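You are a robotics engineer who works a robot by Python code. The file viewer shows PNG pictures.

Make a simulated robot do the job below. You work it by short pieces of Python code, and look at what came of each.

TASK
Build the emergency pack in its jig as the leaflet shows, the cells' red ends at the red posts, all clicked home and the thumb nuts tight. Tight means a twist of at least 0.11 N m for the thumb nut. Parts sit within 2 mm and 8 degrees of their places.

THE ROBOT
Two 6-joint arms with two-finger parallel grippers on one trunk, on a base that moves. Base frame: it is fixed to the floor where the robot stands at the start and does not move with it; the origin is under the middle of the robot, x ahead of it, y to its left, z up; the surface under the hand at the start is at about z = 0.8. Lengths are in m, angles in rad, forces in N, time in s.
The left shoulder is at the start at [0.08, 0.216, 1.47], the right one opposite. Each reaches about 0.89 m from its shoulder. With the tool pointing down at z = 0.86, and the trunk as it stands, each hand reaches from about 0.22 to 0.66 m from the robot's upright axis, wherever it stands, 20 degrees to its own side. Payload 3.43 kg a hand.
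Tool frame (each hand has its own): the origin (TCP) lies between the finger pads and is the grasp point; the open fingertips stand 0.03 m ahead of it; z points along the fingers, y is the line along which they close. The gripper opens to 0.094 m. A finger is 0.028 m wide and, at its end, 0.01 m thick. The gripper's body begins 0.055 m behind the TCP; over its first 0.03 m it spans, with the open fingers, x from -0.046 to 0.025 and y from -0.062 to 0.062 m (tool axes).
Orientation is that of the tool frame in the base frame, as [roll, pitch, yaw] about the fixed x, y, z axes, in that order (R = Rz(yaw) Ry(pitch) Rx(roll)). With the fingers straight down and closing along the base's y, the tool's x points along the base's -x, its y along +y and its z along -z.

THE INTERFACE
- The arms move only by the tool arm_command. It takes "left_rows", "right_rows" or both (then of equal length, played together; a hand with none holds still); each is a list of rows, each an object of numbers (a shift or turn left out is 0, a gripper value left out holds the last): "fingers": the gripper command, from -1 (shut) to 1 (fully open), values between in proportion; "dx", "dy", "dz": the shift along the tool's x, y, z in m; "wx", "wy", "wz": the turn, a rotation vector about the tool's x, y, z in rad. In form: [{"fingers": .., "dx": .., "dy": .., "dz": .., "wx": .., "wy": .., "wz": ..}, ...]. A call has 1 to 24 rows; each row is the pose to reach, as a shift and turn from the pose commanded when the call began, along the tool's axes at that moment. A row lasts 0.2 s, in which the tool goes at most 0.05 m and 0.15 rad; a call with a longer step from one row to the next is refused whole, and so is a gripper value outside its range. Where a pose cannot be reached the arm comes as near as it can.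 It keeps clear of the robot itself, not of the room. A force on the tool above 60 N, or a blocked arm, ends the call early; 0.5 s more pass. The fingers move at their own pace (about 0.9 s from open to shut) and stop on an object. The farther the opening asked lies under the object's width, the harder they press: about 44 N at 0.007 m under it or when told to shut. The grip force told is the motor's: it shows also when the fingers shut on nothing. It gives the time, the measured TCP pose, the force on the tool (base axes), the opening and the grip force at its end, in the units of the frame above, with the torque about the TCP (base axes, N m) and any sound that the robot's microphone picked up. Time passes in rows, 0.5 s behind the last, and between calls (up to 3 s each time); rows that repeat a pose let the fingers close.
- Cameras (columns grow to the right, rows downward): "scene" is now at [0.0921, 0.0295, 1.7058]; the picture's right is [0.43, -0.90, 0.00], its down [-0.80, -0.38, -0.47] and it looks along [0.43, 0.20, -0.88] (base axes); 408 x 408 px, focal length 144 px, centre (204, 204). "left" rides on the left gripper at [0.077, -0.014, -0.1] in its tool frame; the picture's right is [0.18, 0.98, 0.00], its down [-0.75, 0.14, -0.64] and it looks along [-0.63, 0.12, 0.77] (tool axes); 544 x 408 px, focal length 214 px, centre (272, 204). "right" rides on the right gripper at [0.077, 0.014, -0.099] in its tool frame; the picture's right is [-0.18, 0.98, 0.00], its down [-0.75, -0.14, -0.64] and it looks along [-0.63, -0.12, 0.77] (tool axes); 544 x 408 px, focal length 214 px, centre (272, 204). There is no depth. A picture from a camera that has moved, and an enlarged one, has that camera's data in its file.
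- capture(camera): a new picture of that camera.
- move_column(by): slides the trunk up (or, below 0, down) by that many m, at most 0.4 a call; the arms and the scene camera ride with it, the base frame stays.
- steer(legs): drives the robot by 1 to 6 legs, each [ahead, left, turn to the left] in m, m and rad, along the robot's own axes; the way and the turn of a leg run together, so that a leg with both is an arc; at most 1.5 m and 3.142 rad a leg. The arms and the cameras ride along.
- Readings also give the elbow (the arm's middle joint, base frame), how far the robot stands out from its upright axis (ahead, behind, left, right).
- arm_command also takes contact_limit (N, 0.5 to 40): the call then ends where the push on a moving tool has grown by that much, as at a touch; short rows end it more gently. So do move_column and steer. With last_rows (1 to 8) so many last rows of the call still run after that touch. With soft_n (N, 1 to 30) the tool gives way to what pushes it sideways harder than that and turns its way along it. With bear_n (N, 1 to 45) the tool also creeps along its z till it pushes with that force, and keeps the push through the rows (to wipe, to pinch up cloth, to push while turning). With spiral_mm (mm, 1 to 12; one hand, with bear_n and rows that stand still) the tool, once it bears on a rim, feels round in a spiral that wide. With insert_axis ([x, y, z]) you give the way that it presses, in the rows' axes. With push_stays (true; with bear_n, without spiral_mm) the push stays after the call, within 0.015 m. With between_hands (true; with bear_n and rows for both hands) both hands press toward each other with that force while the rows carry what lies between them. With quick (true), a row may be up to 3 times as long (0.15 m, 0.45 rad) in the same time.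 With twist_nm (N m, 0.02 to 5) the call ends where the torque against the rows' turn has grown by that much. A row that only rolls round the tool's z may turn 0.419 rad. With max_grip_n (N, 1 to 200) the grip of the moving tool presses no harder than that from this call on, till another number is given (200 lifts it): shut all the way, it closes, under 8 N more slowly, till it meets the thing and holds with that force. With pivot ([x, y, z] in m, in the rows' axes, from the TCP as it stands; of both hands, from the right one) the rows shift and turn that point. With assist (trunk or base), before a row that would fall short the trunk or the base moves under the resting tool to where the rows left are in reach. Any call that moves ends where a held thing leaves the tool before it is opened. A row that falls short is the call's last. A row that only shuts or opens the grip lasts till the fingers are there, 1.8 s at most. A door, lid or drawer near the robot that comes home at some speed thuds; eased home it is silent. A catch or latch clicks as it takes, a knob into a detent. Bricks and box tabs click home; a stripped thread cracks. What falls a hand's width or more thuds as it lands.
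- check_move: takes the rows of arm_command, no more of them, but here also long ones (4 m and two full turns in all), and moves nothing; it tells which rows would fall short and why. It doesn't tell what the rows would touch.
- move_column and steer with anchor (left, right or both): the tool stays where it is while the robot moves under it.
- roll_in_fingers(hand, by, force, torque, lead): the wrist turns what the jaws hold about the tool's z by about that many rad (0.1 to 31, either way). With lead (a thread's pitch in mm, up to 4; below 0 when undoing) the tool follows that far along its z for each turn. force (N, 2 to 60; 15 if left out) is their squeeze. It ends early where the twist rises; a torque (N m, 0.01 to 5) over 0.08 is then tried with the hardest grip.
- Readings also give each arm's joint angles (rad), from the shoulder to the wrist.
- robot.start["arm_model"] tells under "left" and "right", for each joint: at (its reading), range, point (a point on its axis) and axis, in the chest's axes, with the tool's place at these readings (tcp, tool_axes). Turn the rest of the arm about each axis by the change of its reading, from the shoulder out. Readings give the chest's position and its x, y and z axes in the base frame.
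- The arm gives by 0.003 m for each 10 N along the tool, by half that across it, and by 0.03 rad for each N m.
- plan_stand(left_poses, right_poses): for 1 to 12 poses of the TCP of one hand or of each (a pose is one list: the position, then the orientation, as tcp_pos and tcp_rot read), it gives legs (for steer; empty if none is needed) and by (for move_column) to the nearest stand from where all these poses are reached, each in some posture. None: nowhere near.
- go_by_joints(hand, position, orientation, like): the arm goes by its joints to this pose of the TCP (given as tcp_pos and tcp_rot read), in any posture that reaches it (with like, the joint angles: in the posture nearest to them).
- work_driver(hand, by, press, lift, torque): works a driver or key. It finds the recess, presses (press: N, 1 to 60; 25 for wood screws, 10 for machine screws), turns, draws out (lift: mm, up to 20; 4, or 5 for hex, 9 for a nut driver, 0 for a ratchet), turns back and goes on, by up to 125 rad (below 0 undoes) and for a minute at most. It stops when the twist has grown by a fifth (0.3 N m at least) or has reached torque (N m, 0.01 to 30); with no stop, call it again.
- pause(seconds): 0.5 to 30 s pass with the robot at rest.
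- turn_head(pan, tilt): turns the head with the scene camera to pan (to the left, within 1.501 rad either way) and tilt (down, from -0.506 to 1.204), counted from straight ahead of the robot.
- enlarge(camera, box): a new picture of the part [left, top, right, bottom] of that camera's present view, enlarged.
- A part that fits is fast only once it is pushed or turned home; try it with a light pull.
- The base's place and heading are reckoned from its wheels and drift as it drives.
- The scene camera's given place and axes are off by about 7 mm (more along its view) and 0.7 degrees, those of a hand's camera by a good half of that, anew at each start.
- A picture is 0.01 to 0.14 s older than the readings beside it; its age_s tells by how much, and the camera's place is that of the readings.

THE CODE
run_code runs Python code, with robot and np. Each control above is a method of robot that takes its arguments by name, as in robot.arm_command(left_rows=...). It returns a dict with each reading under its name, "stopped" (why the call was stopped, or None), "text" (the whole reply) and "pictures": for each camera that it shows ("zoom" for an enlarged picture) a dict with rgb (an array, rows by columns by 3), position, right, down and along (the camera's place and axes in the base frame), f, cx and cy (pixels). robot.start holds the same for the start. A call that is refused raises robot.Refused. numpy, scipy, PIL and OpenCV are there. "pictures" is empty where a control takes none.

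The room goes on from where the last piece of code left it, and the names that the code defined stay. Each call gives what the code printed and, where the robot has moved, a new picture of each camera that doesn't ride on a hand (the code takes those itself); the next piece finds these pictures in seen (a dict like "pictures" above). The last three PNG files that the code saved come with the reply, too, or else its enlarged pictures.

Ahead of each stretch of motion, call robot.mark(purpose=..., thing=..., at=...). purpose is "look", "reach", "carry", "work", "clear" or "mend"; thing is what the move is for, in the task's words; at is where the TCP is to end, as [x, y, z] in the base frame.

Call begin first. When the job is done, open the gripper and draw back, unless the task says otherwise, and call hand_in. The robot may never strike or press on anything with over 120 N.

Request:
begin()

```text
The code runs in /workdir/runs/start0.
t: 0.0
left_tcp_pos: [0.4306, 0.4729, 1.0201]
left_tcp_rot: [3.141, 0.0, -3.141]
left_force: [0.3, 0.4, -0.3]
left_torque: [0.0, 0.01, 0.0]
left_finger_gap: 0.0938
left_gripper_force: 0.2
left_joint angles: [0.635, 0.262, 0.0, 1.73, 0.0, -1.991, -0.635]
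left_elbow: [0.1819, 0.2922, 1.1291]
right_tcp_pos: [0.5457, 0.0425, 1.0649]
right_tcp_rot: [-3.141, -0.001, -3.14]
right_force: [-0.3, 0.3, -0.1]
right_torque: [-0.03, -0.02, -0.01]
right_finger_gap: 0.0939
right_gripper_force: 0.0
right_joint angles: [-0.506, 0.562, 0.0, 1.401, 0.0, -1.965, 0.506]
right_elbow: [0.275, -0.1062, 1.183]
trunk travel left (down, up): [-0.801, 0.039]
robot x, y, heading: [0.0006, -0.0026, -0.001]
stands out: [0.598, 0.332, 0.536, 0.311]
chest position: [0.0004, 0.0013, 1.4699]
chest axes: [[1.0, 0.0, -0.0002], [0.0, 1.0, -0.0001], [0.0002, 0.0001, 1.0]]
head pan, tilt: [0.443, 1.079]
at 0 s; pictures: scene
```

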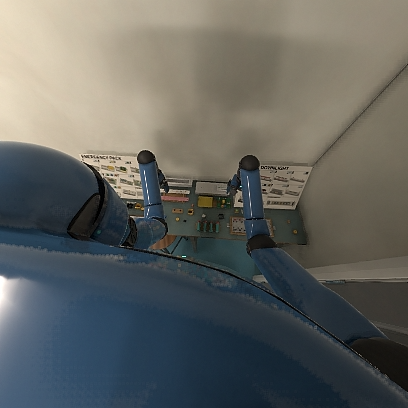

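```python
from PIL import Image
import json
print(robot.start.keys())
print(robot.start['arm_model'])
def save(p,name):
    Image.fromarray(np.asarray(p['rgb']).astype(np.uint8)).save(name)
def info(p):
    return {k:(np.round(v,4).tolist() if k!='rgb' else v.shape) for k,v in p.items() if k!='age_s' or True}
r=robot.enlarge(camera='scene',box=[70,140,320,290]); print(r['text']); save(r['pictures']['zoom'],'z0.png'); print(info(r['pictures']['zoom']))
r=robot.capture(camera='left'); save(r['pictures']['left'],'l0.png'); print(info(r['pictures']['left'])); L0=r['pictures']['left']
r=robot.capture(camera='right'); save(r['pictures']['right'],'r0.png'); print(info(r['pictures']['right'])); R0=r['pictures']['right']
```

```text
dict_keys(['stopped', 'text', 't', 'left_tcp_pos', 'left_tcp_rot', 'left_force', 'left_torque', 'left_finger_gap', 'left_gripper_force', 'left_joint angles', 'left_elbow', 'right_tcp_pos', 'right_tcp_rot', 'right_force', 'right_torque', 'right_finger_gap', 'right_gripper_force', 'right_joint angles', 'right_elbow', 'trunk travel left (down, up)', 'robot x, y, heading', 'stands out', 'chest position', 'chest axes', 'head pan, tilt', 'pictures', 'arm_model'])
{'left': {'at': [0.6353, 0.26197, 0.0, 1.72875, 0.0, -1.99072, -0.6353], 'range': [[-1.8675, 1.8675], [-1.15192, 2.16421], [0.0, 0.0], [0.03491, 2.56563], [-2.86234, 2.86234], [-2.00713, 2.00713], [-3.00197, 3.00197]], 'point': [[0.0796, 0.2154, 0.1021], [0.0797, 0.2155, 0.0003], [0.1023, 0.2322, -0.1048], [0.184, 0.2924, -0.3402], [0.2709, 0.3564, -0.3325], [0.4295, 0.4734, -0.2445], [0.4296, 0.4734, -0.3145]], 'axis': [[-0.0002, -0.0001, 1.0], [0.5935, -0.8049, 0.0], [0.0, 0.0, 0.0], [0.5935, -0.8049, 0.0], [-0.7348, -0.5419, -0.4079], [0.5935, -0.8049, 0.0], [-0.0002, -0.0002, 1.0]], 'slides':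 [False, False, False, False, False, False, False], 'tcp': [0.4296, 0.4735, -0.4495], 'tool_axes': [[-1.0, 0.0, -0.0002], [0.0, 1.0, 0.0002], [0.0002, 0.0002, -1.0]]}, 'right': {'at': [-0.50649, 0.56287, 0.0, 1.40202, 0.0, -1.96489, 0.50649], 'range': [[-1.8675, 1.8675], [-1.15192, 2.16421], [0.0, 0.0], [0.03491, 2.56563], [-2.86234, 2.86234], [-2.00713, 2.00713], [-3.00197, 3.00197]], 'point': [[0.0796, -0.2158, 0.1021], [0.0797, -0.2158, 0.0002], [0.1304, -0.1876, -0.0917], [0.2762, -0.1068, -0.2865], [0.3707, -0.0543, -0.2816], [0.545, 0.0424, -0.1987], [0.545, 0.0424, -0.2687]], 'axis': [[0.0002, 0.0001, -1.0], [0.4852, -0.8744, 0.0], [0.0, 0.0, 0.0], [0.4852, -0.8744, 0.0], [0.8073, 0.4479, 0.3843], [0.4851, -0.8744, 0.0001], [0.0003, 0.0001, -1.0]], 'slides': [False, False, False, False, False, False, False], 'tcp': [0.5451, 0.0424, -0.4037], 'tool_axes': [[-1.0, 0.0, -0.0003], [0.0, 1.0, 0.0001], [0.0003, 0.0001, -1.0]]}}
1.63 times; it has an f, cx and cy of its own
{'position': [0.0921, 0.0295, 1.7058], 'right': [0.4287, -0.9035, 0.0], 'down': [-0.7967, -0.378, -0.4716], 'along': [0.4261, 0.2021, -0.8818], 'f': 235.5, 'cx': 218.7, 'cy': 186.0, 'age_s': 0.042, 'rgb': (408, 408, 3)}
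{'position': [0.3533, 0.4593, 1.1198], 'right': [-0.1847, 0.9828, -0.0009], 'down': [0.7533, 0.1422, 0.6421], 'along': [0.6311, 0.1179, -0.7667], 'f': 214.5, 'cx': 272.0, 'cy': 204.0, 'age_s': 0.041, 'rgb': (408, 544, 3)}
{'position': [0.4692, 0.0549, 1.1647], 'right': [0.1831, 0.9831, 0.0001], 'down': [0.7537, -0.1405, 0.642], 'along': [0.6312, -0.1175, -0.7667], 'f': 214.5, 'cx': 272.0, 'cy': 204.0, 'age_s': 0.039, 'rgb': (408, 544, 3)}
at 0 s; pictures: z0.png, l0.png, r0.png
```

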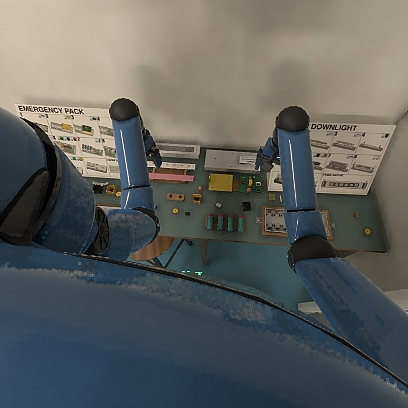

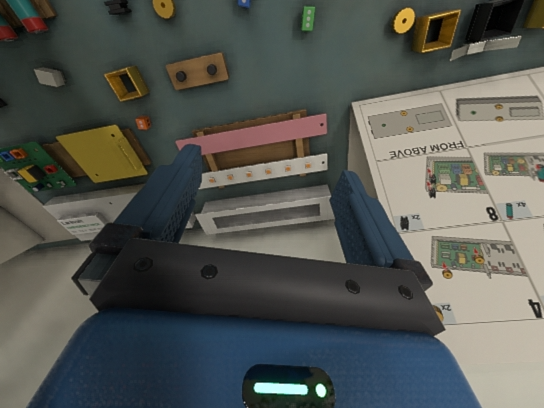

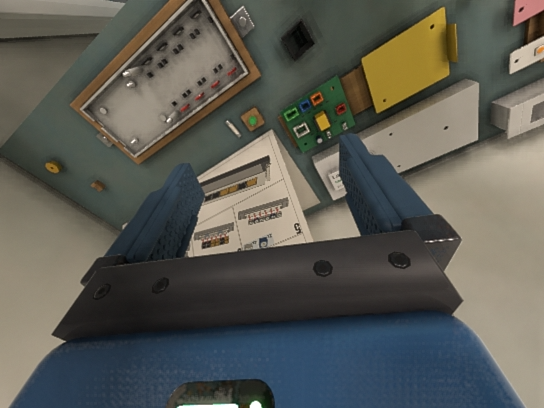

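```python
def zoom(cam,box,name,scale=2):
    r=robot.enlarge(camera=cam,box=box); p=r['pictures']['zoom']
    im=Image.fromarray(np.asarray(p['rgb']).astype(np.uint8))
    if scale!=1: im=im.resize((int(im.width*scale),int(im.height*scale)),Image.LANCZOS)
    im.save(name); print(name,r['text'],info(p)); return p
Z1=zoom('scene',[76,145,144,213],'z1.png')
Z2=zoom('scene',[150,175,218,243],'z2.png')
Z3=zoom('scene',[200,175,268,243],'z3.png')
```

```text
z1.png 6.00 times; it has an f, cx and cy of its own {'position': [0.0921, 0.0295, 1.7058], 'right': [0.4287, -0.9035, 0.0], 'down': [-0.7967, -0.378, -0.4716], 'along': [0.4261, 0.2021, -0.8818], 'f': 865.9, 'cx': 768.0, 'cy': 354.0, 'age_s': 0.042, 'rgb': (408, 408, 3)}
z2.png 6.00 times; it has an f, cx and cy of its own {'position': [0.0921, 0.0295, 1.7058], 'right': [0.4287, -0.9035, 0.0], 'down': [-0.7967, -0.378, -0.4716], 'along': [0.4261, 0.2021, -0.8818], 'f': 865.9, 'cx': 324.0, 'cy': 174.0, 'age_s': 0.042, 'rgb': (408, 408, 3)}
z3.png 6.00 times; it has an f, cx and cy of its own {'position': [0.0921, 0.0295, 1.7058], 'right': [0.4287, -0.9035, 0.0], 'down': [-0.7967, -0.378, -0.4716], 'along': [0.4261, 0.2021, -0.8818], 'f': 865.9, 'cx': 24.0, 'cy': 174.0, 'age_s': 0.042, 'rgb': (408, 408, 3)}
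at 0 s; pictures: z1.png, z2.png, z3.png
```

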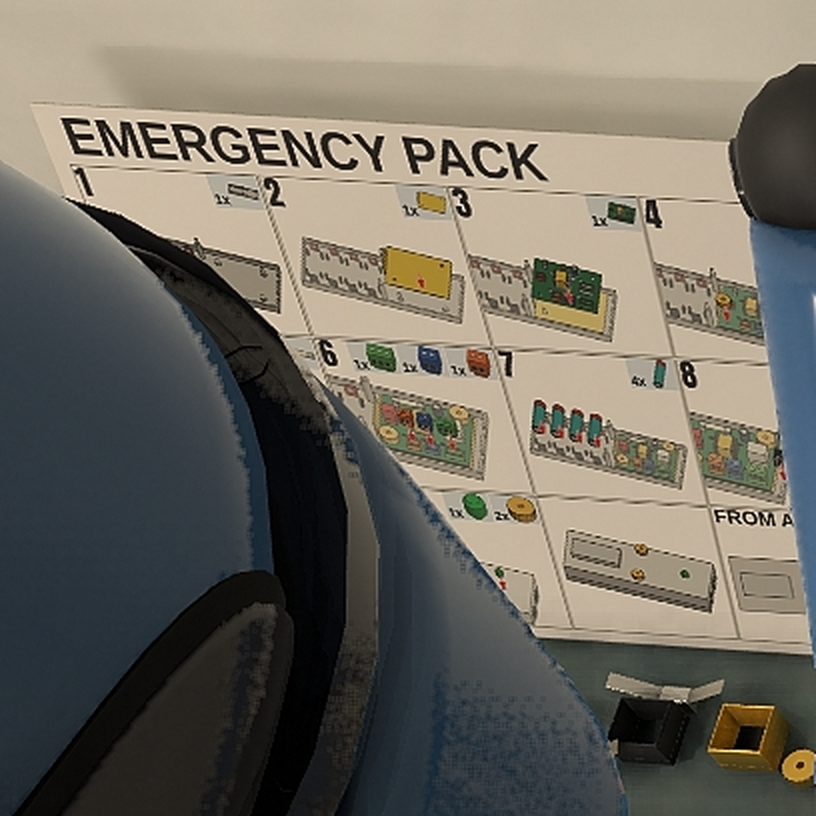

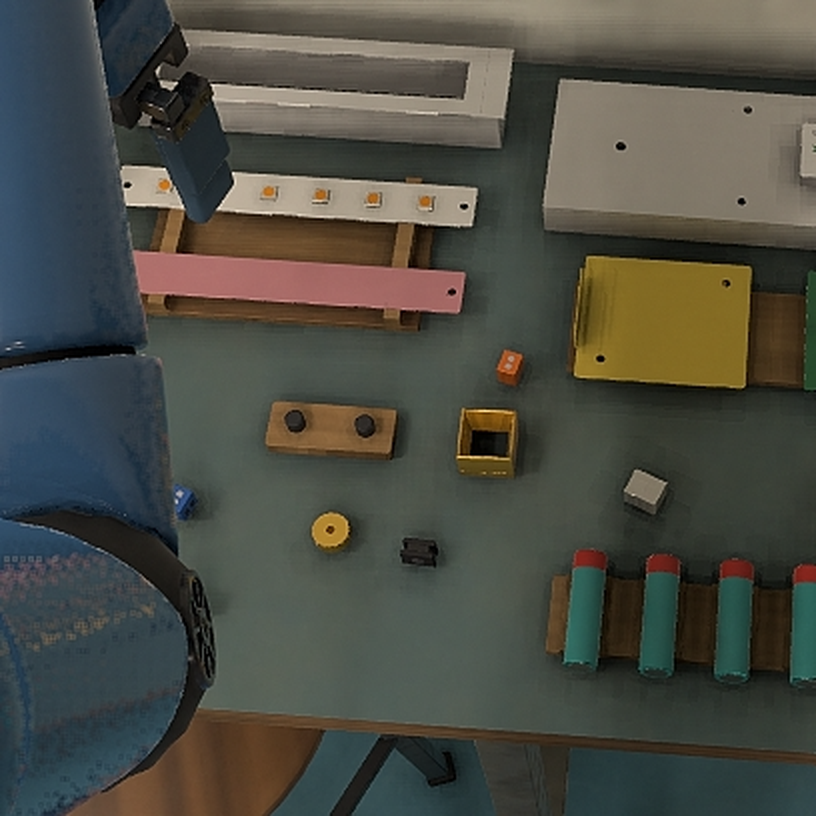

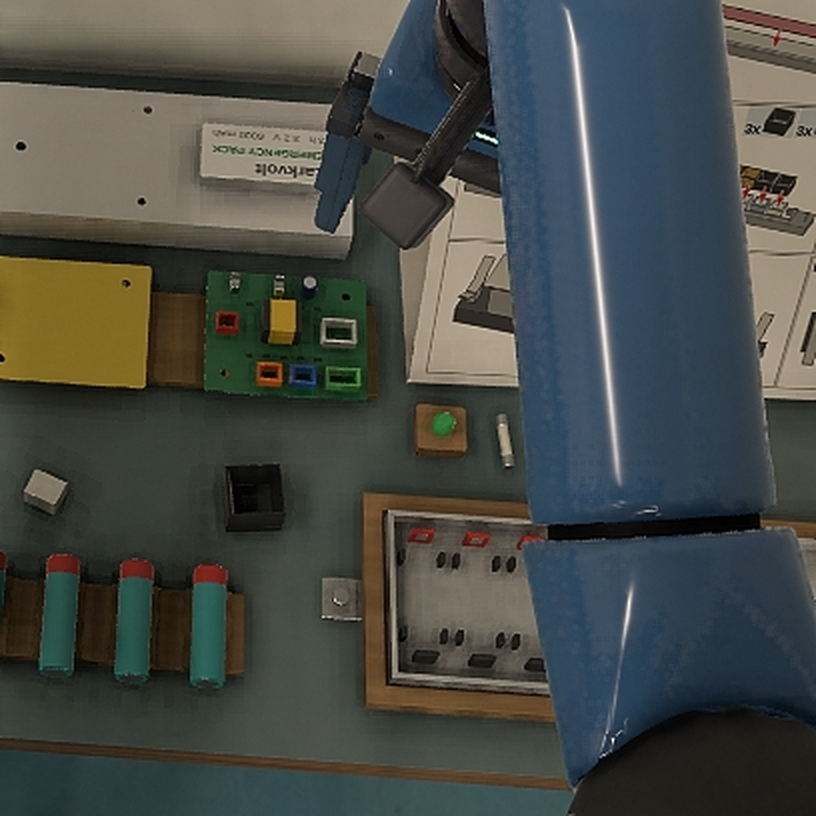

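```python
def zoom(cam,box,name,scale=2,rot=0):
    r=robot.enlarge(camera=cam,box=box); p=r['pictures']['zoom']
    im=Image.fromarray(np.asarray(p['rgb']).astype(np.uint8))
    if scale!=1: im=im.resize((int(im.width*scale),int(im.height*scale)),Image.LANCZOS)
    if rot: im=im.rotate(rot,expand=True)
    im.save(name); print(name,r['text'].split(';')[0],p['rgb'].shape,p['f'],p['cx'],p['cy']); return p
_=zoom('left',[350,70,544,215],'z1.png',2,180)
_=zoom('left',[400,190,544,330],'z2.png',2,180)
_=zoom('scene',[110,150,160,200],'z3.png',2)
```

```text
z1.png 2.80 times (408, 544, 3) 601.4 -218.7 376.5
z2.png 2.91 times (408, 544, 3) 625.0 -248.7 40.8
z3.png 8.16 times (408, 408, 3) 1177.6 767.0 440.6
at 0 s; pictures: z1.png, z2.png, z3.png
```

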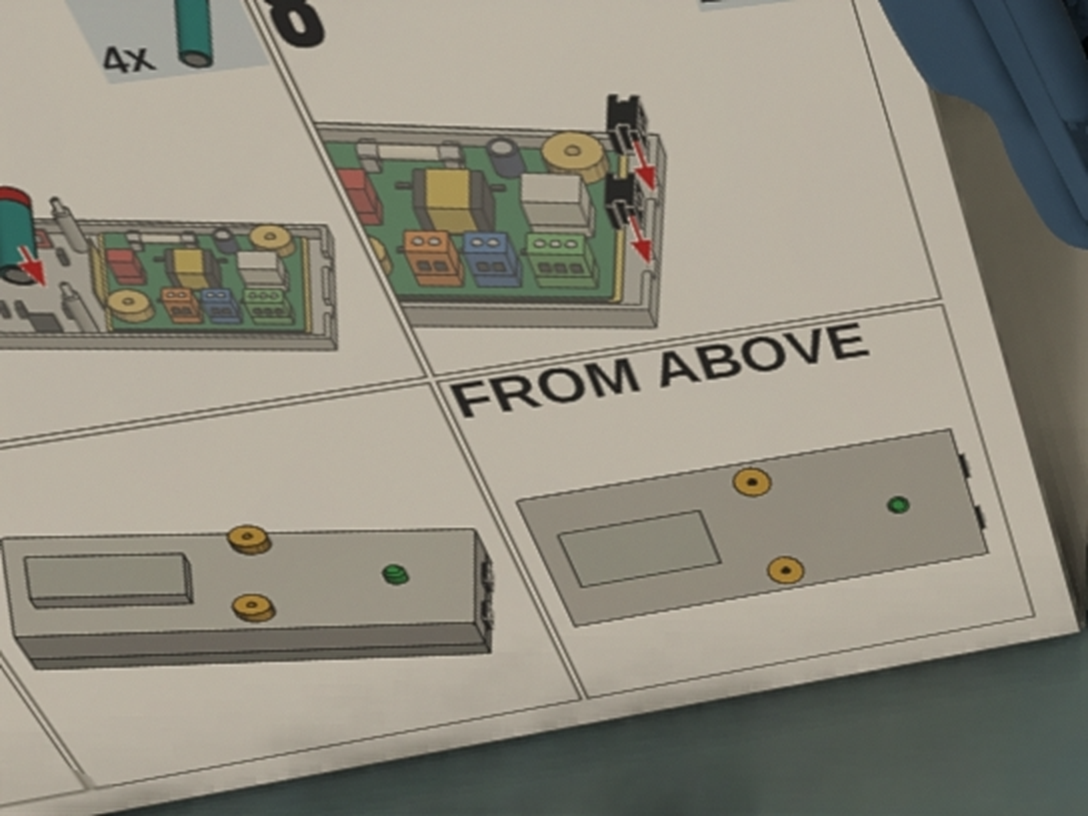

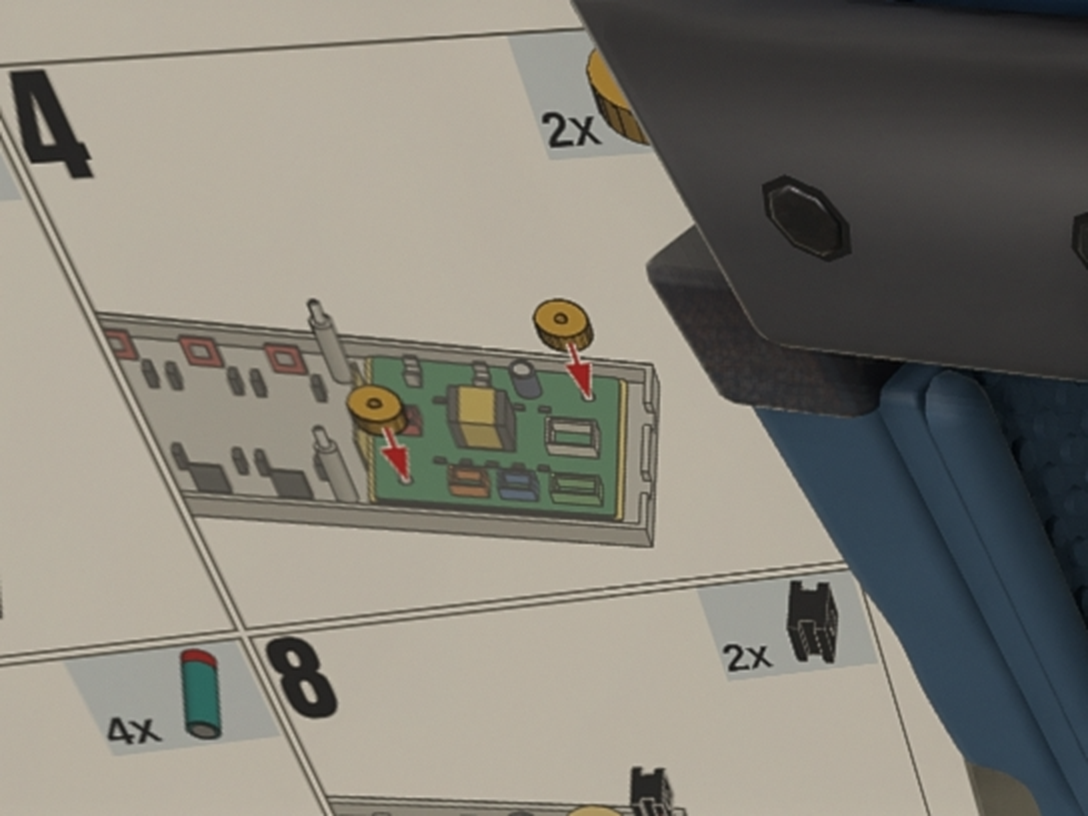

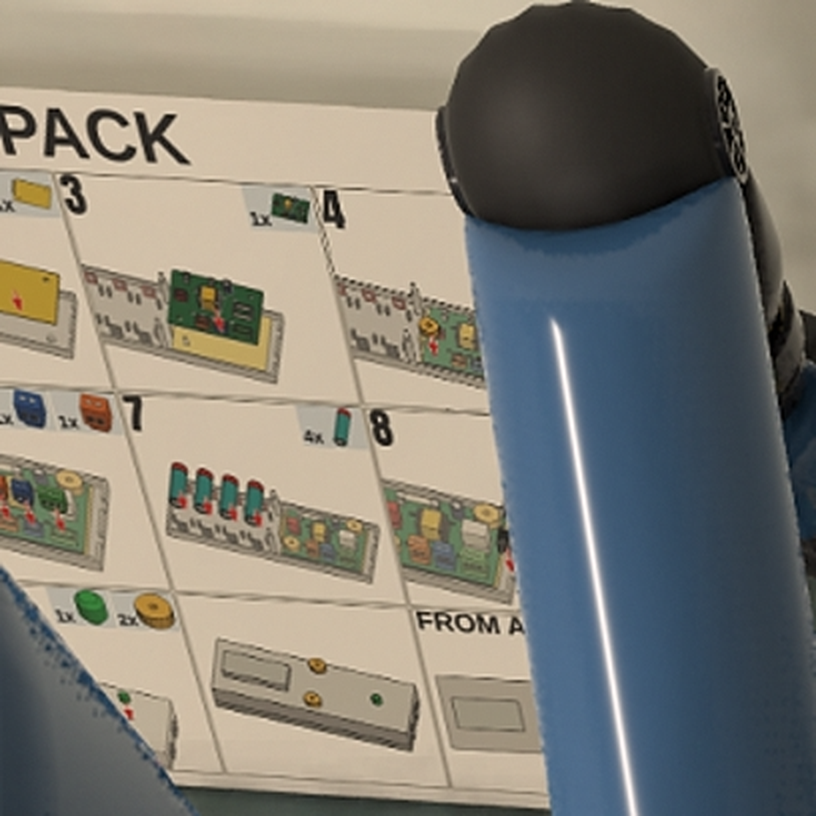

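```python
import cv2
def proj(p,X):
    X=np.asarray(X,float); d=X-np.asarray(p['position'])
    z=d@np.asarray(p['along']); u=p['cx']+p['f']*(d@np.asarray(p['right']))/z; v=p['cy']+p['f']*(d@np.asarray(p['down']))/z
    return np.stack([u,v],-1),z
def ray(p,u,v):
    d=np.asarray(p['along'])+np.asarray(p['right'])*(u-p['cx'])/p['f']+np.asarray(p['down'])*(v-p['cy'])/p['f']
    return d/np.linalg.norm(d)
def hit(p,u,v,z):
    d=ray(p,u,v); o=np.asarray(p['position']); return o+d*(z-o[2])/d[2]
def ortho(ps,origin,ex,ey,w,h,res,z):
    # picture: column along ex, row along -ey
    xs=(np.arange(int(w/res))+.5)*res; ys=(np.arange(int(h/res))+.5)*res
    gx,gy=np.meshgrid(xs,ys[::-1])
    P=np.zeros(gx.shape+(3,)); P[...,:2]=np.asarray(origin)+gx[...,None]*np.asarray(ex)+gy[...,None]*np.asarray(ey); P[...,2]=z
    out=np.zeros(gx.shape+(3,),np.uint8)
    for p in ps:
        uv,zz=proj(p,P); H,W=p['rgb'].shape[:2]
        m=(zz>0)&(uv[...,0]>=0.5)&(uv[...,0]<W-.5)&(uv[...,1]>=0.5)&(uv[...,1]<H-.5)
        im=cv2.remap(np.asarray(p['rgb']).astype(np.uint8),(uv[...,0]-.5).astype(np.float32),(uv[...,1]-.5).astype(np.float32),cv2.INTER_CUBIC)
        out[m]=im[m]
    return out
tiles0=[]
for x in range(70,330,64):
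    for y in (130,194):
        tiles0.append(robot.enlarge(camera='scene',box=[x,y,x+68,y+68])['pictures']['zoom'])
S0=robot.start['pictures']['scene']
# bench front edge
a=hit(Z2,200/2,712/2,0.8); b=hit(Z3,560/2,785/2,0.8); print(a,b,np.arctan2(*(b-a)[[1,0]]))
th=np.arctan2(*(b-a)[[1,0]])+np.pi/2; print(th)
ex=np.array([np.sin(th),-np.cos(th)]); ey=np.array([np.cos(th),np.sin(th)])
o=ortho(tiles0,ex*-0.9+ey*0.25,ex,ey,1.8,0.65,0.001,0.8)
Image.fromarray(o).save('o.png')
```

```text
[0.22852936 0.35858351 0.8       ] [ 0.41050963 -0.11567402  0.8       ] -1.204406094325161
0.36639023246973546
at 0 s; pictures: o.png
```

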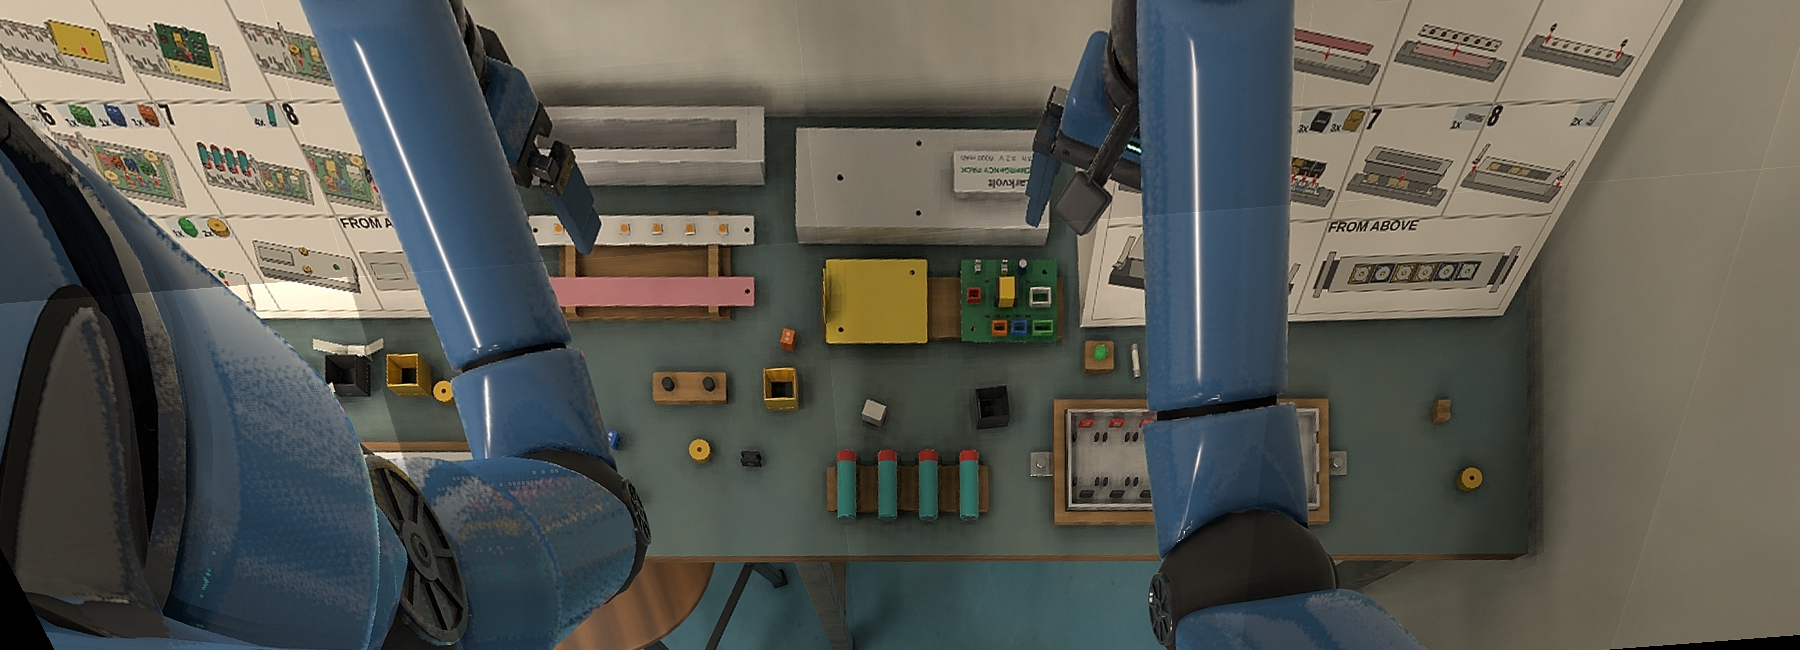

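```python
_=zoom('right',[60,0,280,165],'z1.png',2,180)
_=zoom('right',[265,60,385,150],'z2.png',2,180)
_=zoom('right',[330,0,530,150],'z3.png',2,180)
```

```text
z1.png 2.47 times (408, 544, 3) 530.3 524.2 504.4
z2.png 4.53 times (408, 544, 3) 972.2 31.7 652.8
z3.png 2.72 times (408, 544, 3) 583.3 -157.8 554.9
at 0 s; pictures: z1.png, z2.png, z3.png
```

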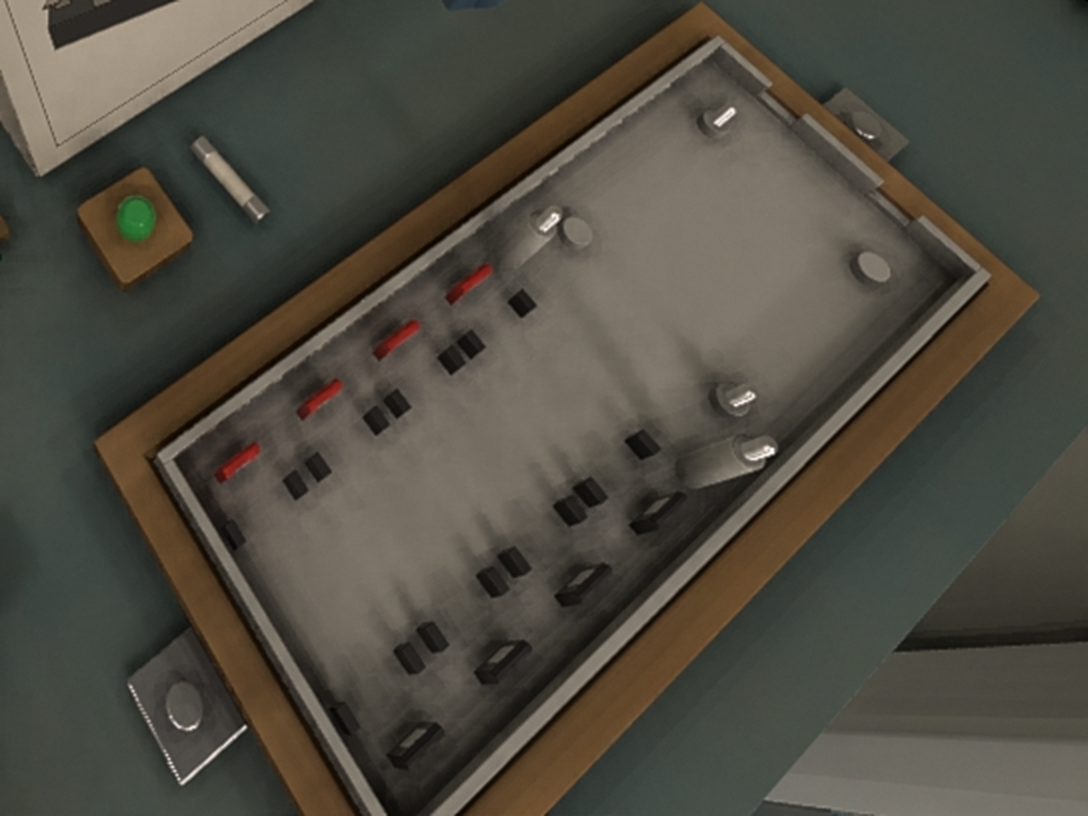

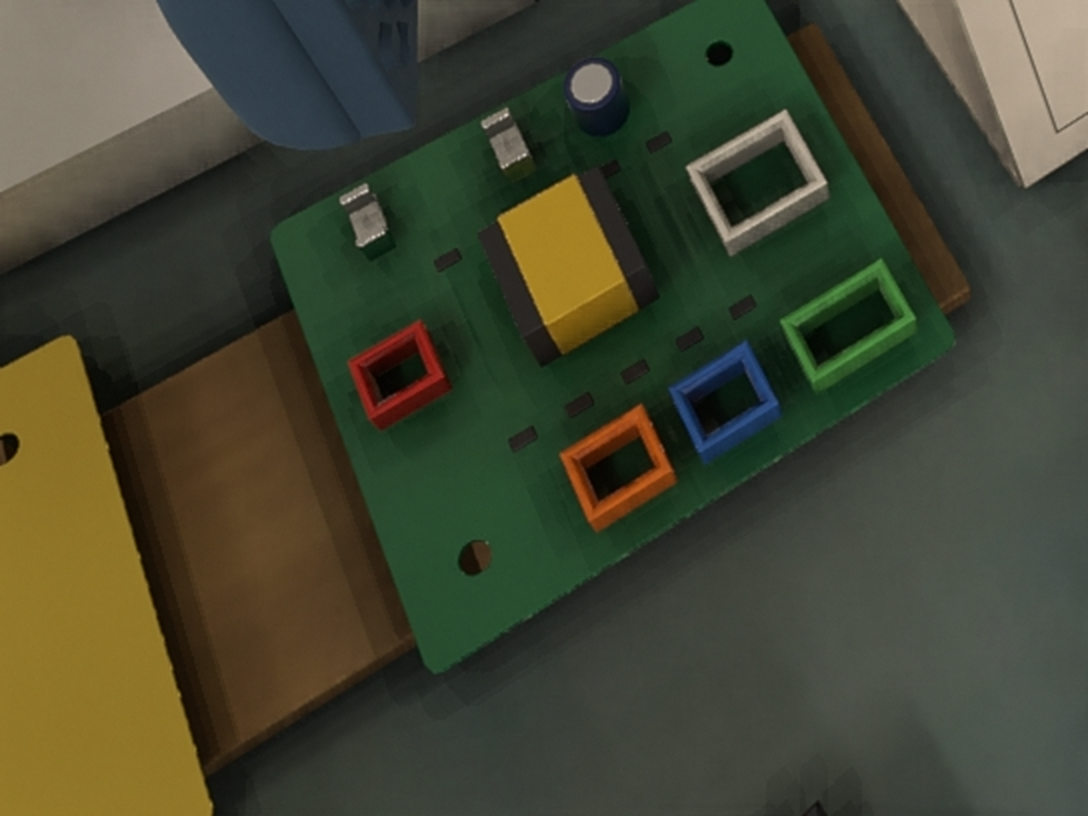

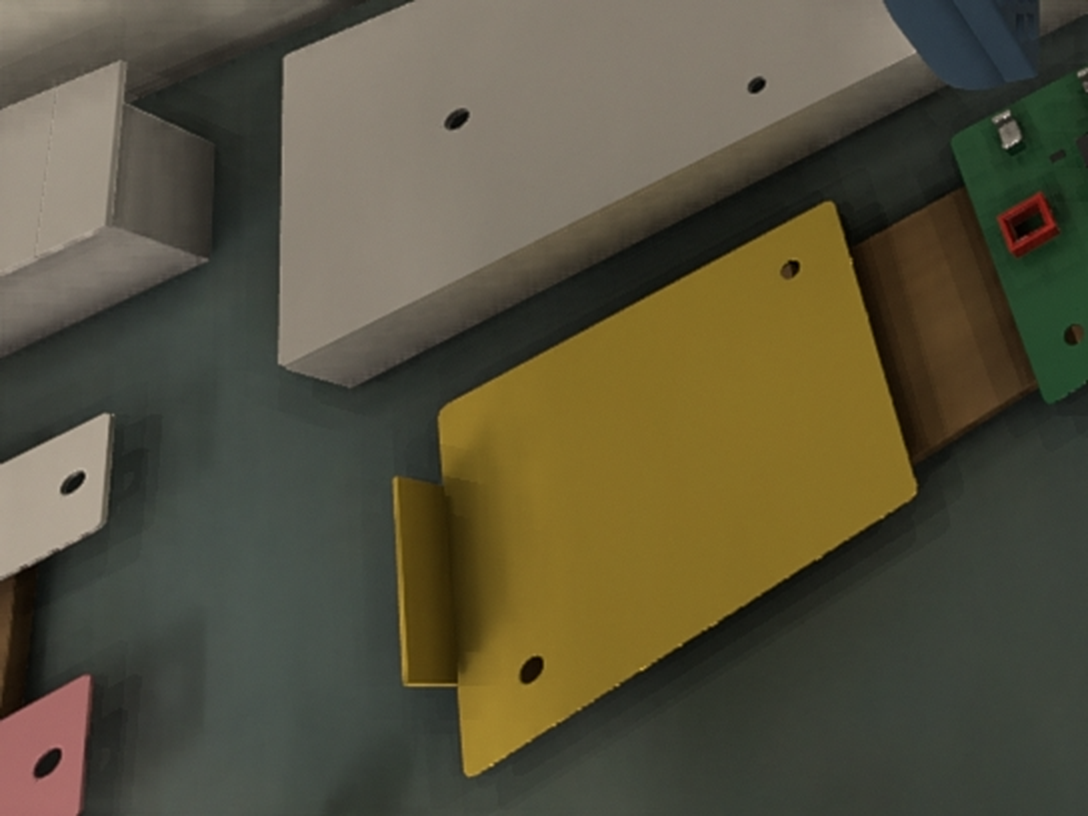

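```python
_=zoom('left',[0,0,200,150],'z1.png',2,180)
_=zoom('left',[180,0,380,150],'z2.png',2,180)
_=zoom('left',[380,0,544,123],'z3.png',2,180)
```

```text
z1.png 2.72 times (408, 544, 3) 583.3 739.8 554.9
z2.png 2.72 times (408, 544, 3) 583.3 250.2 554.9
z3.png 3.32 times (408, 544, 3) 711.4 -358.2 676.7
at 0 s; pictures: z1.png, z2.png, z3.png
```

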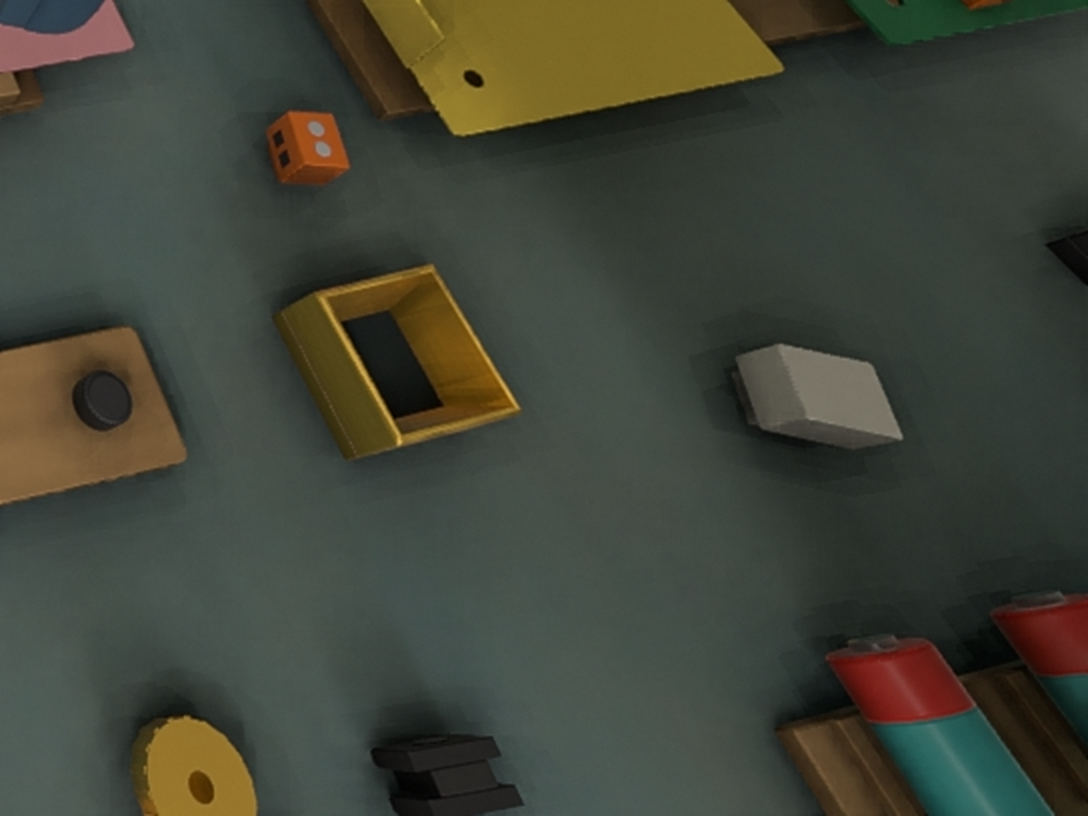

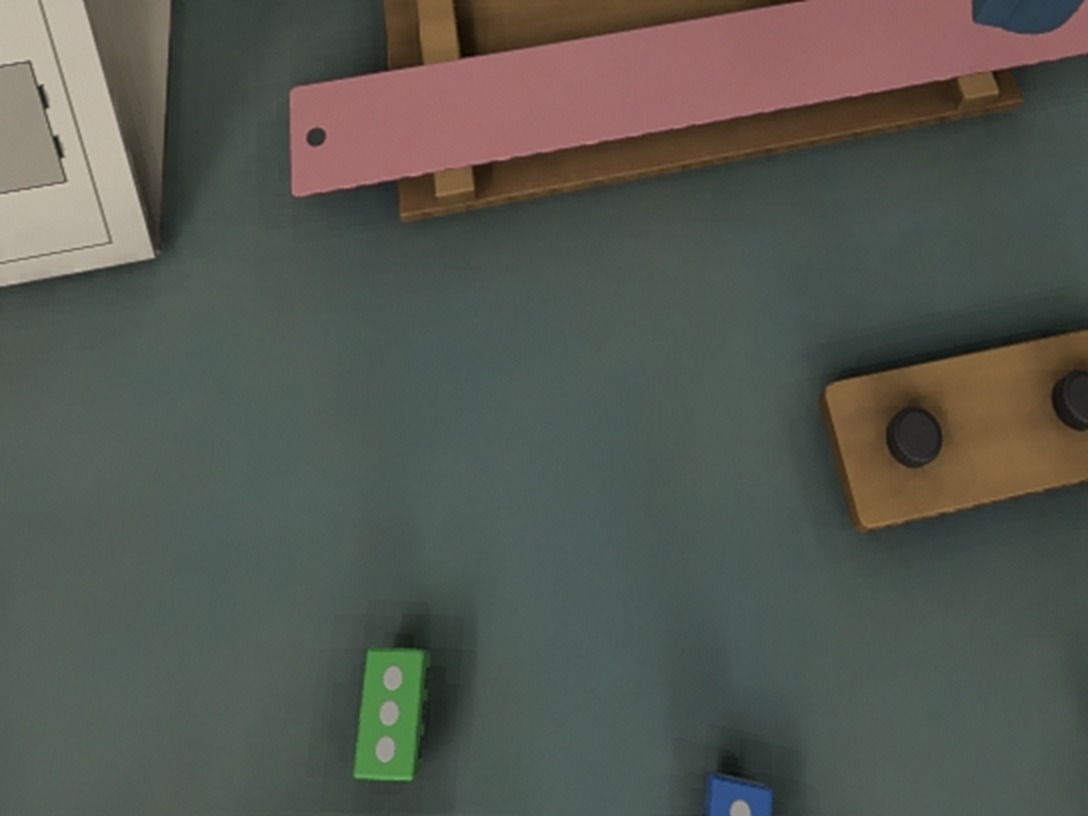

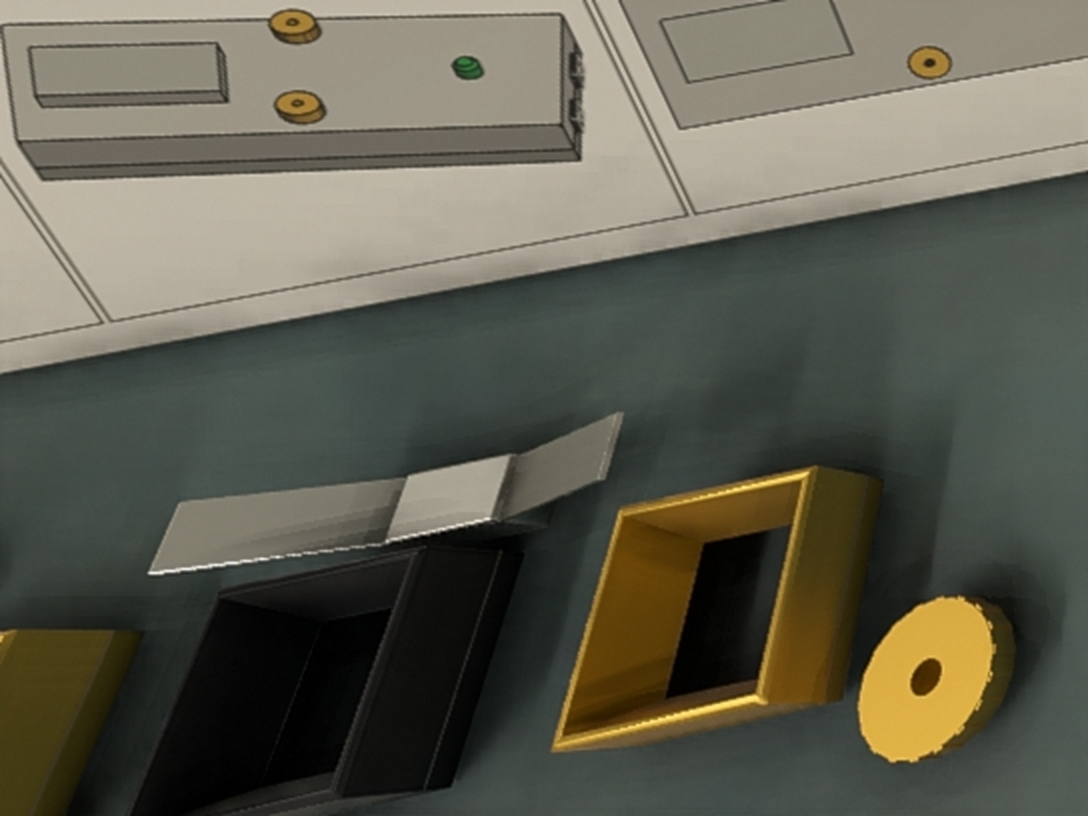

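```python
from scipy.spatial.transform import Rotation as Rot
from scipy.optimize import least_squares
AM=robot.start['arm_model']
def fk_chest(h,q):
    m=AM[h]; R=np.eye(3); t=np.zeros(3); pts=[]
    for i in range(7):
        ax=np.array(m['axis'][i]); p=np.array(m['point'][i])
        pts.append(R@p+t)
        if np.linalg.norm(ax)<.5: continue
        Ri=Rot.from_rotvec(ax/np.linalg.norm(ax)*(q[i]-m['at'][i])).as_matrix()
        t=R@(p-Ri@p)+t; R=R@Ri
    return R@np.array(m['tcp'])+t, R@np.array(m['tool_axes']).T, pts
def Rdown(yaw):
    return Rot.from_euler('xyz',[np.pi,0,np.pi+yaw]).as_matrix()
IDX=[0,1,3,4,5,6]
def ik_chest(h,p,R,q0=None):
    m=AM[h]; q0=np.array(m['at'] if q0 is None else q0,float)
    lo=np.array([m['range'][i][0] for i in IDX]); hi=np.array([m['range'][i][1] for i in IDX])
    def f(x):
        q=np.zeros(7); q[IDX]=x; pp,RR,_=fk_chest(h,q)
        return np.r_[pp-p,0.3*Rot.from_matrix(RR@R.T).as_rotvec()]
    s=least_squares(f,np.clip(q0[IDX],lo+1e-4,hi-1e-4),bounds=(lo,hi))
    q=np.zeros(7); q[IDX]=s.x; return q,np.linalg.norm(s.fun)
for chest in (1.47,1.37,1.30,1.25):
  for z in (0.82,0.90,1.0):
    ok=[]
    for r in np.arange(0.1,0.85,0.025):
        q,e=ik_chest('right',np.array([0.08+r,-0.216,z-chest]),Rdown(0))
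        if e<1e-3: ok.append(r)
    print(chest,z,np.round([min(ok),max(ok)],3) if ok else None)
print(robot.start['text'])
```

```text
1.47 0.82 [0.1 0.5]
1.47 0.9 [0.1   0.575]
1.47 1.0 [0.1   0.625]
1.37 0.82 [0.1   0.575]
1.37 0.9 [0.1   0.625]
1.37 1.0 [0.575 0.65 ]
1.3 0.82 [0.1   0.625]
1.3 0.9 [0.525 0.65 ]
1.3 1.0 [0.625 0.675]
1.25 0.82 [0.475 0.625]
1.25 0.9 [0.575 0.65 ]
1.25 1.0 [0.65  0.675]
t: 0.0
left_tcp_pos: [0.4306, 0.4729, 1.0201]
left_tcp_rot: [3.141, 0.0, -3.141]
left_force: [0.3, 0.4, -0.3]
left_torque: [0.0, 0.01, 0.0]
left_finger_gap: 0.0938
left_gripper_force: 0.2
left_joint angles: [0.635, 0.262, 0.0, 1.73, 0.0, -1.991, -0.635]
left_elbow: [0.1819, 0.2922, 1.1291]
right_tcp_pos: [0.5457, 0.0425, 1.0649]
right_tcp_rot: [-3.141, -0.001, -3.14]
right_force: [-0.3, 0.3, -0.1]
right_torque: [-0.03, -0.02, -0.01]
right_finger_gap: 0.0939
right_gripper_force: 0.0
right_joint angles: [-0.506, 0.562, 0.0, 1.401, 0.0, -1.965, 0.506]
right_elbow: [0.275, -0.1062, 1.183]
trunk travel left (down, up): [-0.801, 0.039]
robot x, y, heading: [0.0006, -0.0026, -0.001]
stands out: [0.598, 0.332, 0.536, 0.311]
chest position: [0.0004, 0.0013, 1.4699]
chest axes: [[1.0, 0.0, -0.0002], [0.0, 1.0, -0.0001], [0.0002, 0.0001, 1.0]]
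head pan, tilt: [0.443, 1.079]
at 0 s; pictures: none, as the robot has not moved
```

```python
Zf=zoom('scene',[140,220,260,340],'z1.png',2)
Zr=zoom('scene',[260,200,330,270],'z2.png',2)
_=zoom('right',[30,145,120,212],'z3.png',2,180)
def bench(P):
    P=np.asarray(P); return np.r_[P[:2]@ex,P[:2]@ey,P[2:]]
for z in (0,0.1,0.2,0.3,0.4): print(z,hit(S0,188,258,z))
```

```text
z1.png 3.40 times (408, 408, 3) 490.7 217.6 -54.4
z2.png 5.83 times (408, 408, 3) 841.1 -326.4 23.3
z3.png 6.04 times (408, 544, 3) 1296.3 1462.8 358.1
0 [0.22173253 0.28872674 0.        ]
0.1 [0.21413301 0.27352996 0.1       ]
0.2 [0.2065335  0.25833317 0.2       ]
0.3 [0.19893398 0.24313639 0.3       ]
0.4 [0.19133447 0.2279396  0.4       ]
at 0 s; pictures: z1.png, z2.png, z3.png
```

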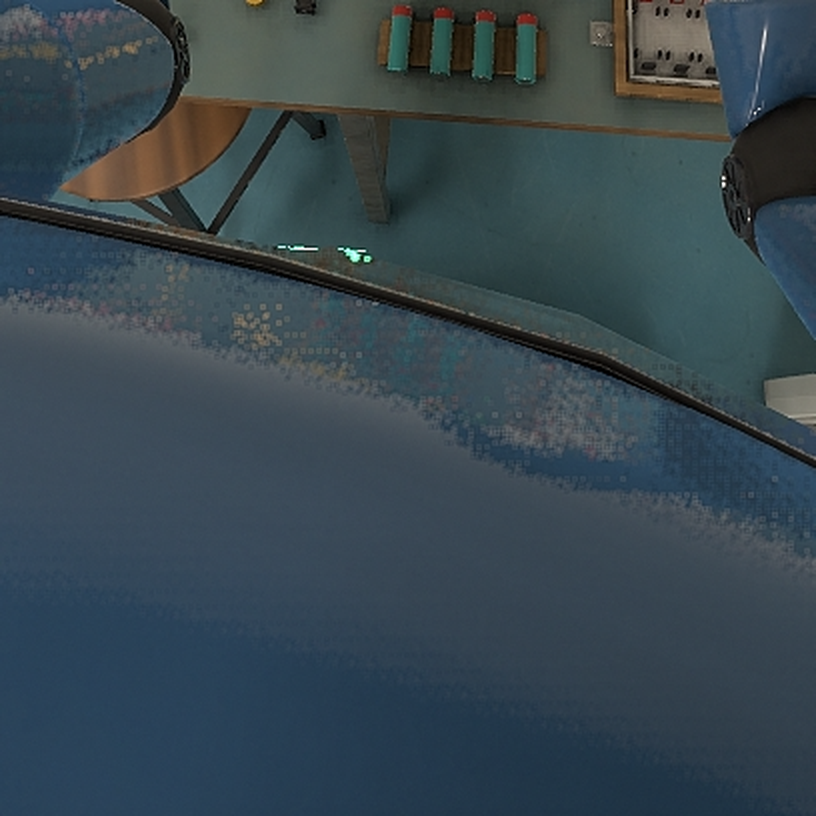

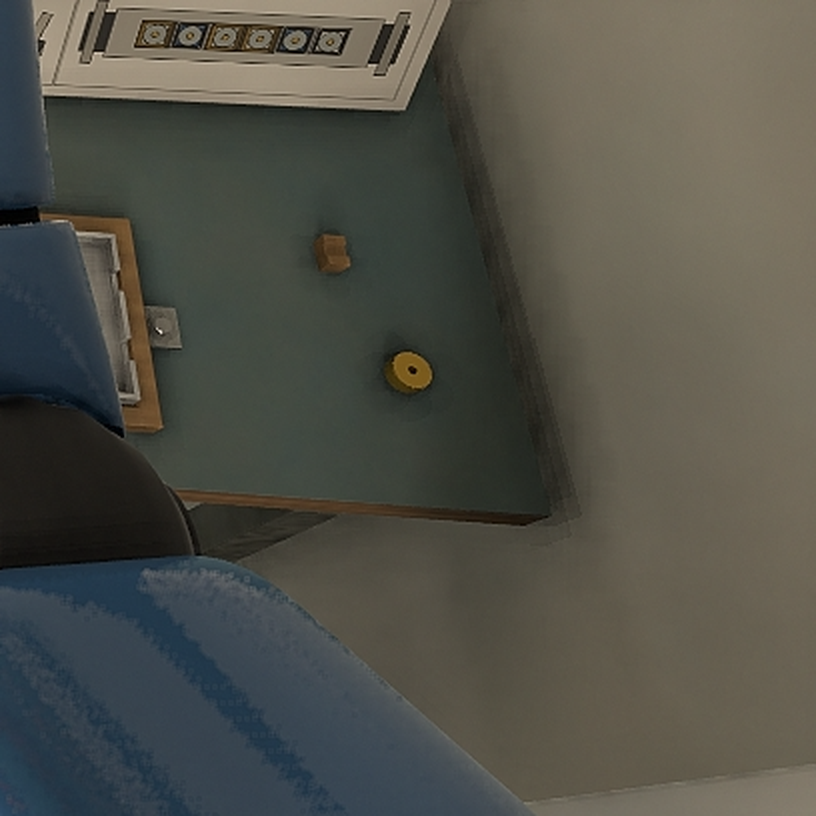

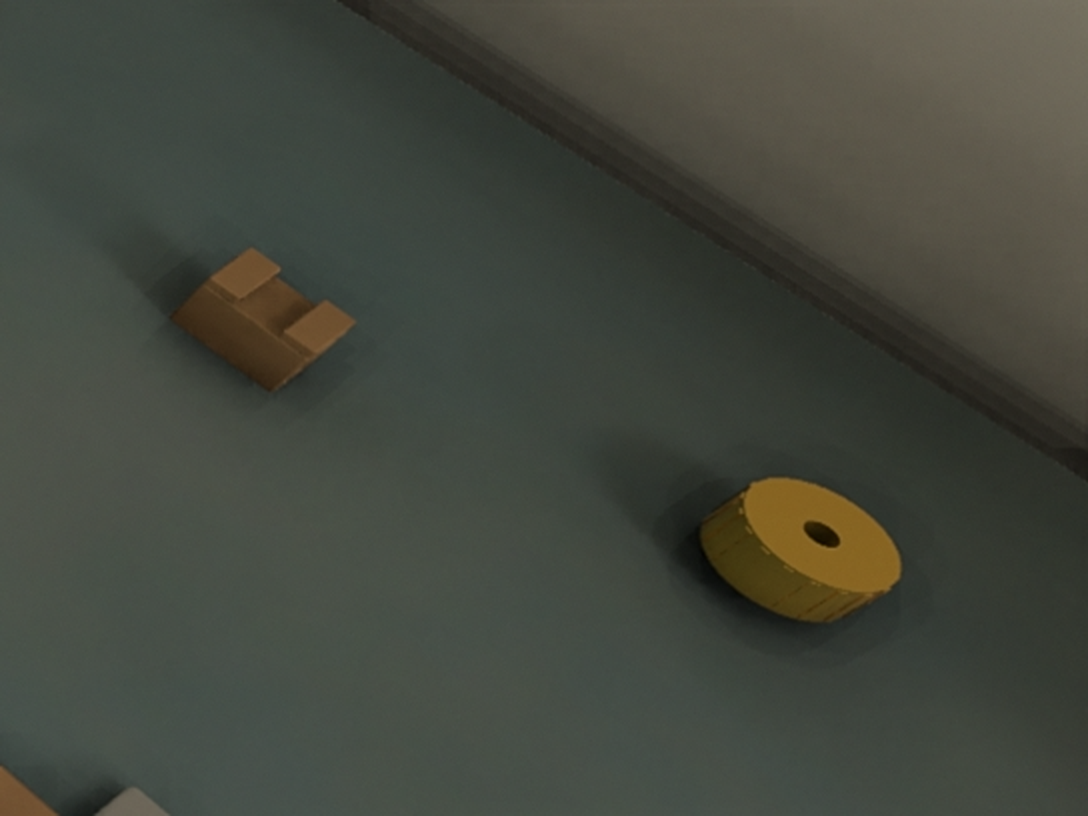

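```python
for n,(u,v),z in [('leg foot',(380,222),0),('stool foot',(210,232),0.0),('stool foot2',(322,135),0),('seat front',(120,200),0.45),('seat front',(120,200),0.6),('seat right',(245,115),0.45),('base edge',(420,268),0.25),('base edge',(580,315),0.25),('base edge',(700,380),0.25),('white',(765,385),0.0),('white',(765,385),0.1)]:
    P=hit(Zf,u/2,v/2,z); print(n,np.round(P,3),np.round(bench(P),3),round(np.linalg.norm(P[:2]),3))
p=robot.capture(camera='scene')['pictures']['scene']
Image.fromarray(p['rgb']).resize((1224,1224),Image.LANCZOS).save('z1.png')
_=zoom('scene',[290,240,408,358],'z2.png',2)
```

```text
leg foot [0.311 0.235 0.   ] [-0.108  0.374  0.   ] 0.39
stool foot [0.175 0.483 0.   ] [-0.388  0.337  0.   ] 0.514
stool foot2 [0.397 0.392 0.   ] [-0.224  0.511  0.   ] 0.558
seat front [0.138 0.485 0.45 ] [-0.403  0.303  0.45 ] 0.504
seat front [0.133 0.43  0.6  ] [-0.354  0.278  0.6  ] 0.45
seat right [0.297 0.399 0.45 ] [-0.266  0.42   0.45 ] 0.497
base edge [0.248 0.127 0.25 ] [-0.03   0.277  0.25 ] 0.278
base edge [ 0.287 -0.097  0.25 ] [0.194 0.233 0.25 ] 0.303
base edge [ 0.281 -0.27   0.25 ] [0.353 0.166 0.25 ] 0.39
white [ 0.35  -0.415  0.   ] [0.513 0.178 0.   ] 0.543
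white [ 0.335 -0.389  0.1  ] [0.483 0.173 0.1  ] 0.513
z2.png 3.46 times (408, 408, 3) 499.0 -297.4 -124.5
at 0 s; pictures: z1.png, z2.png
```

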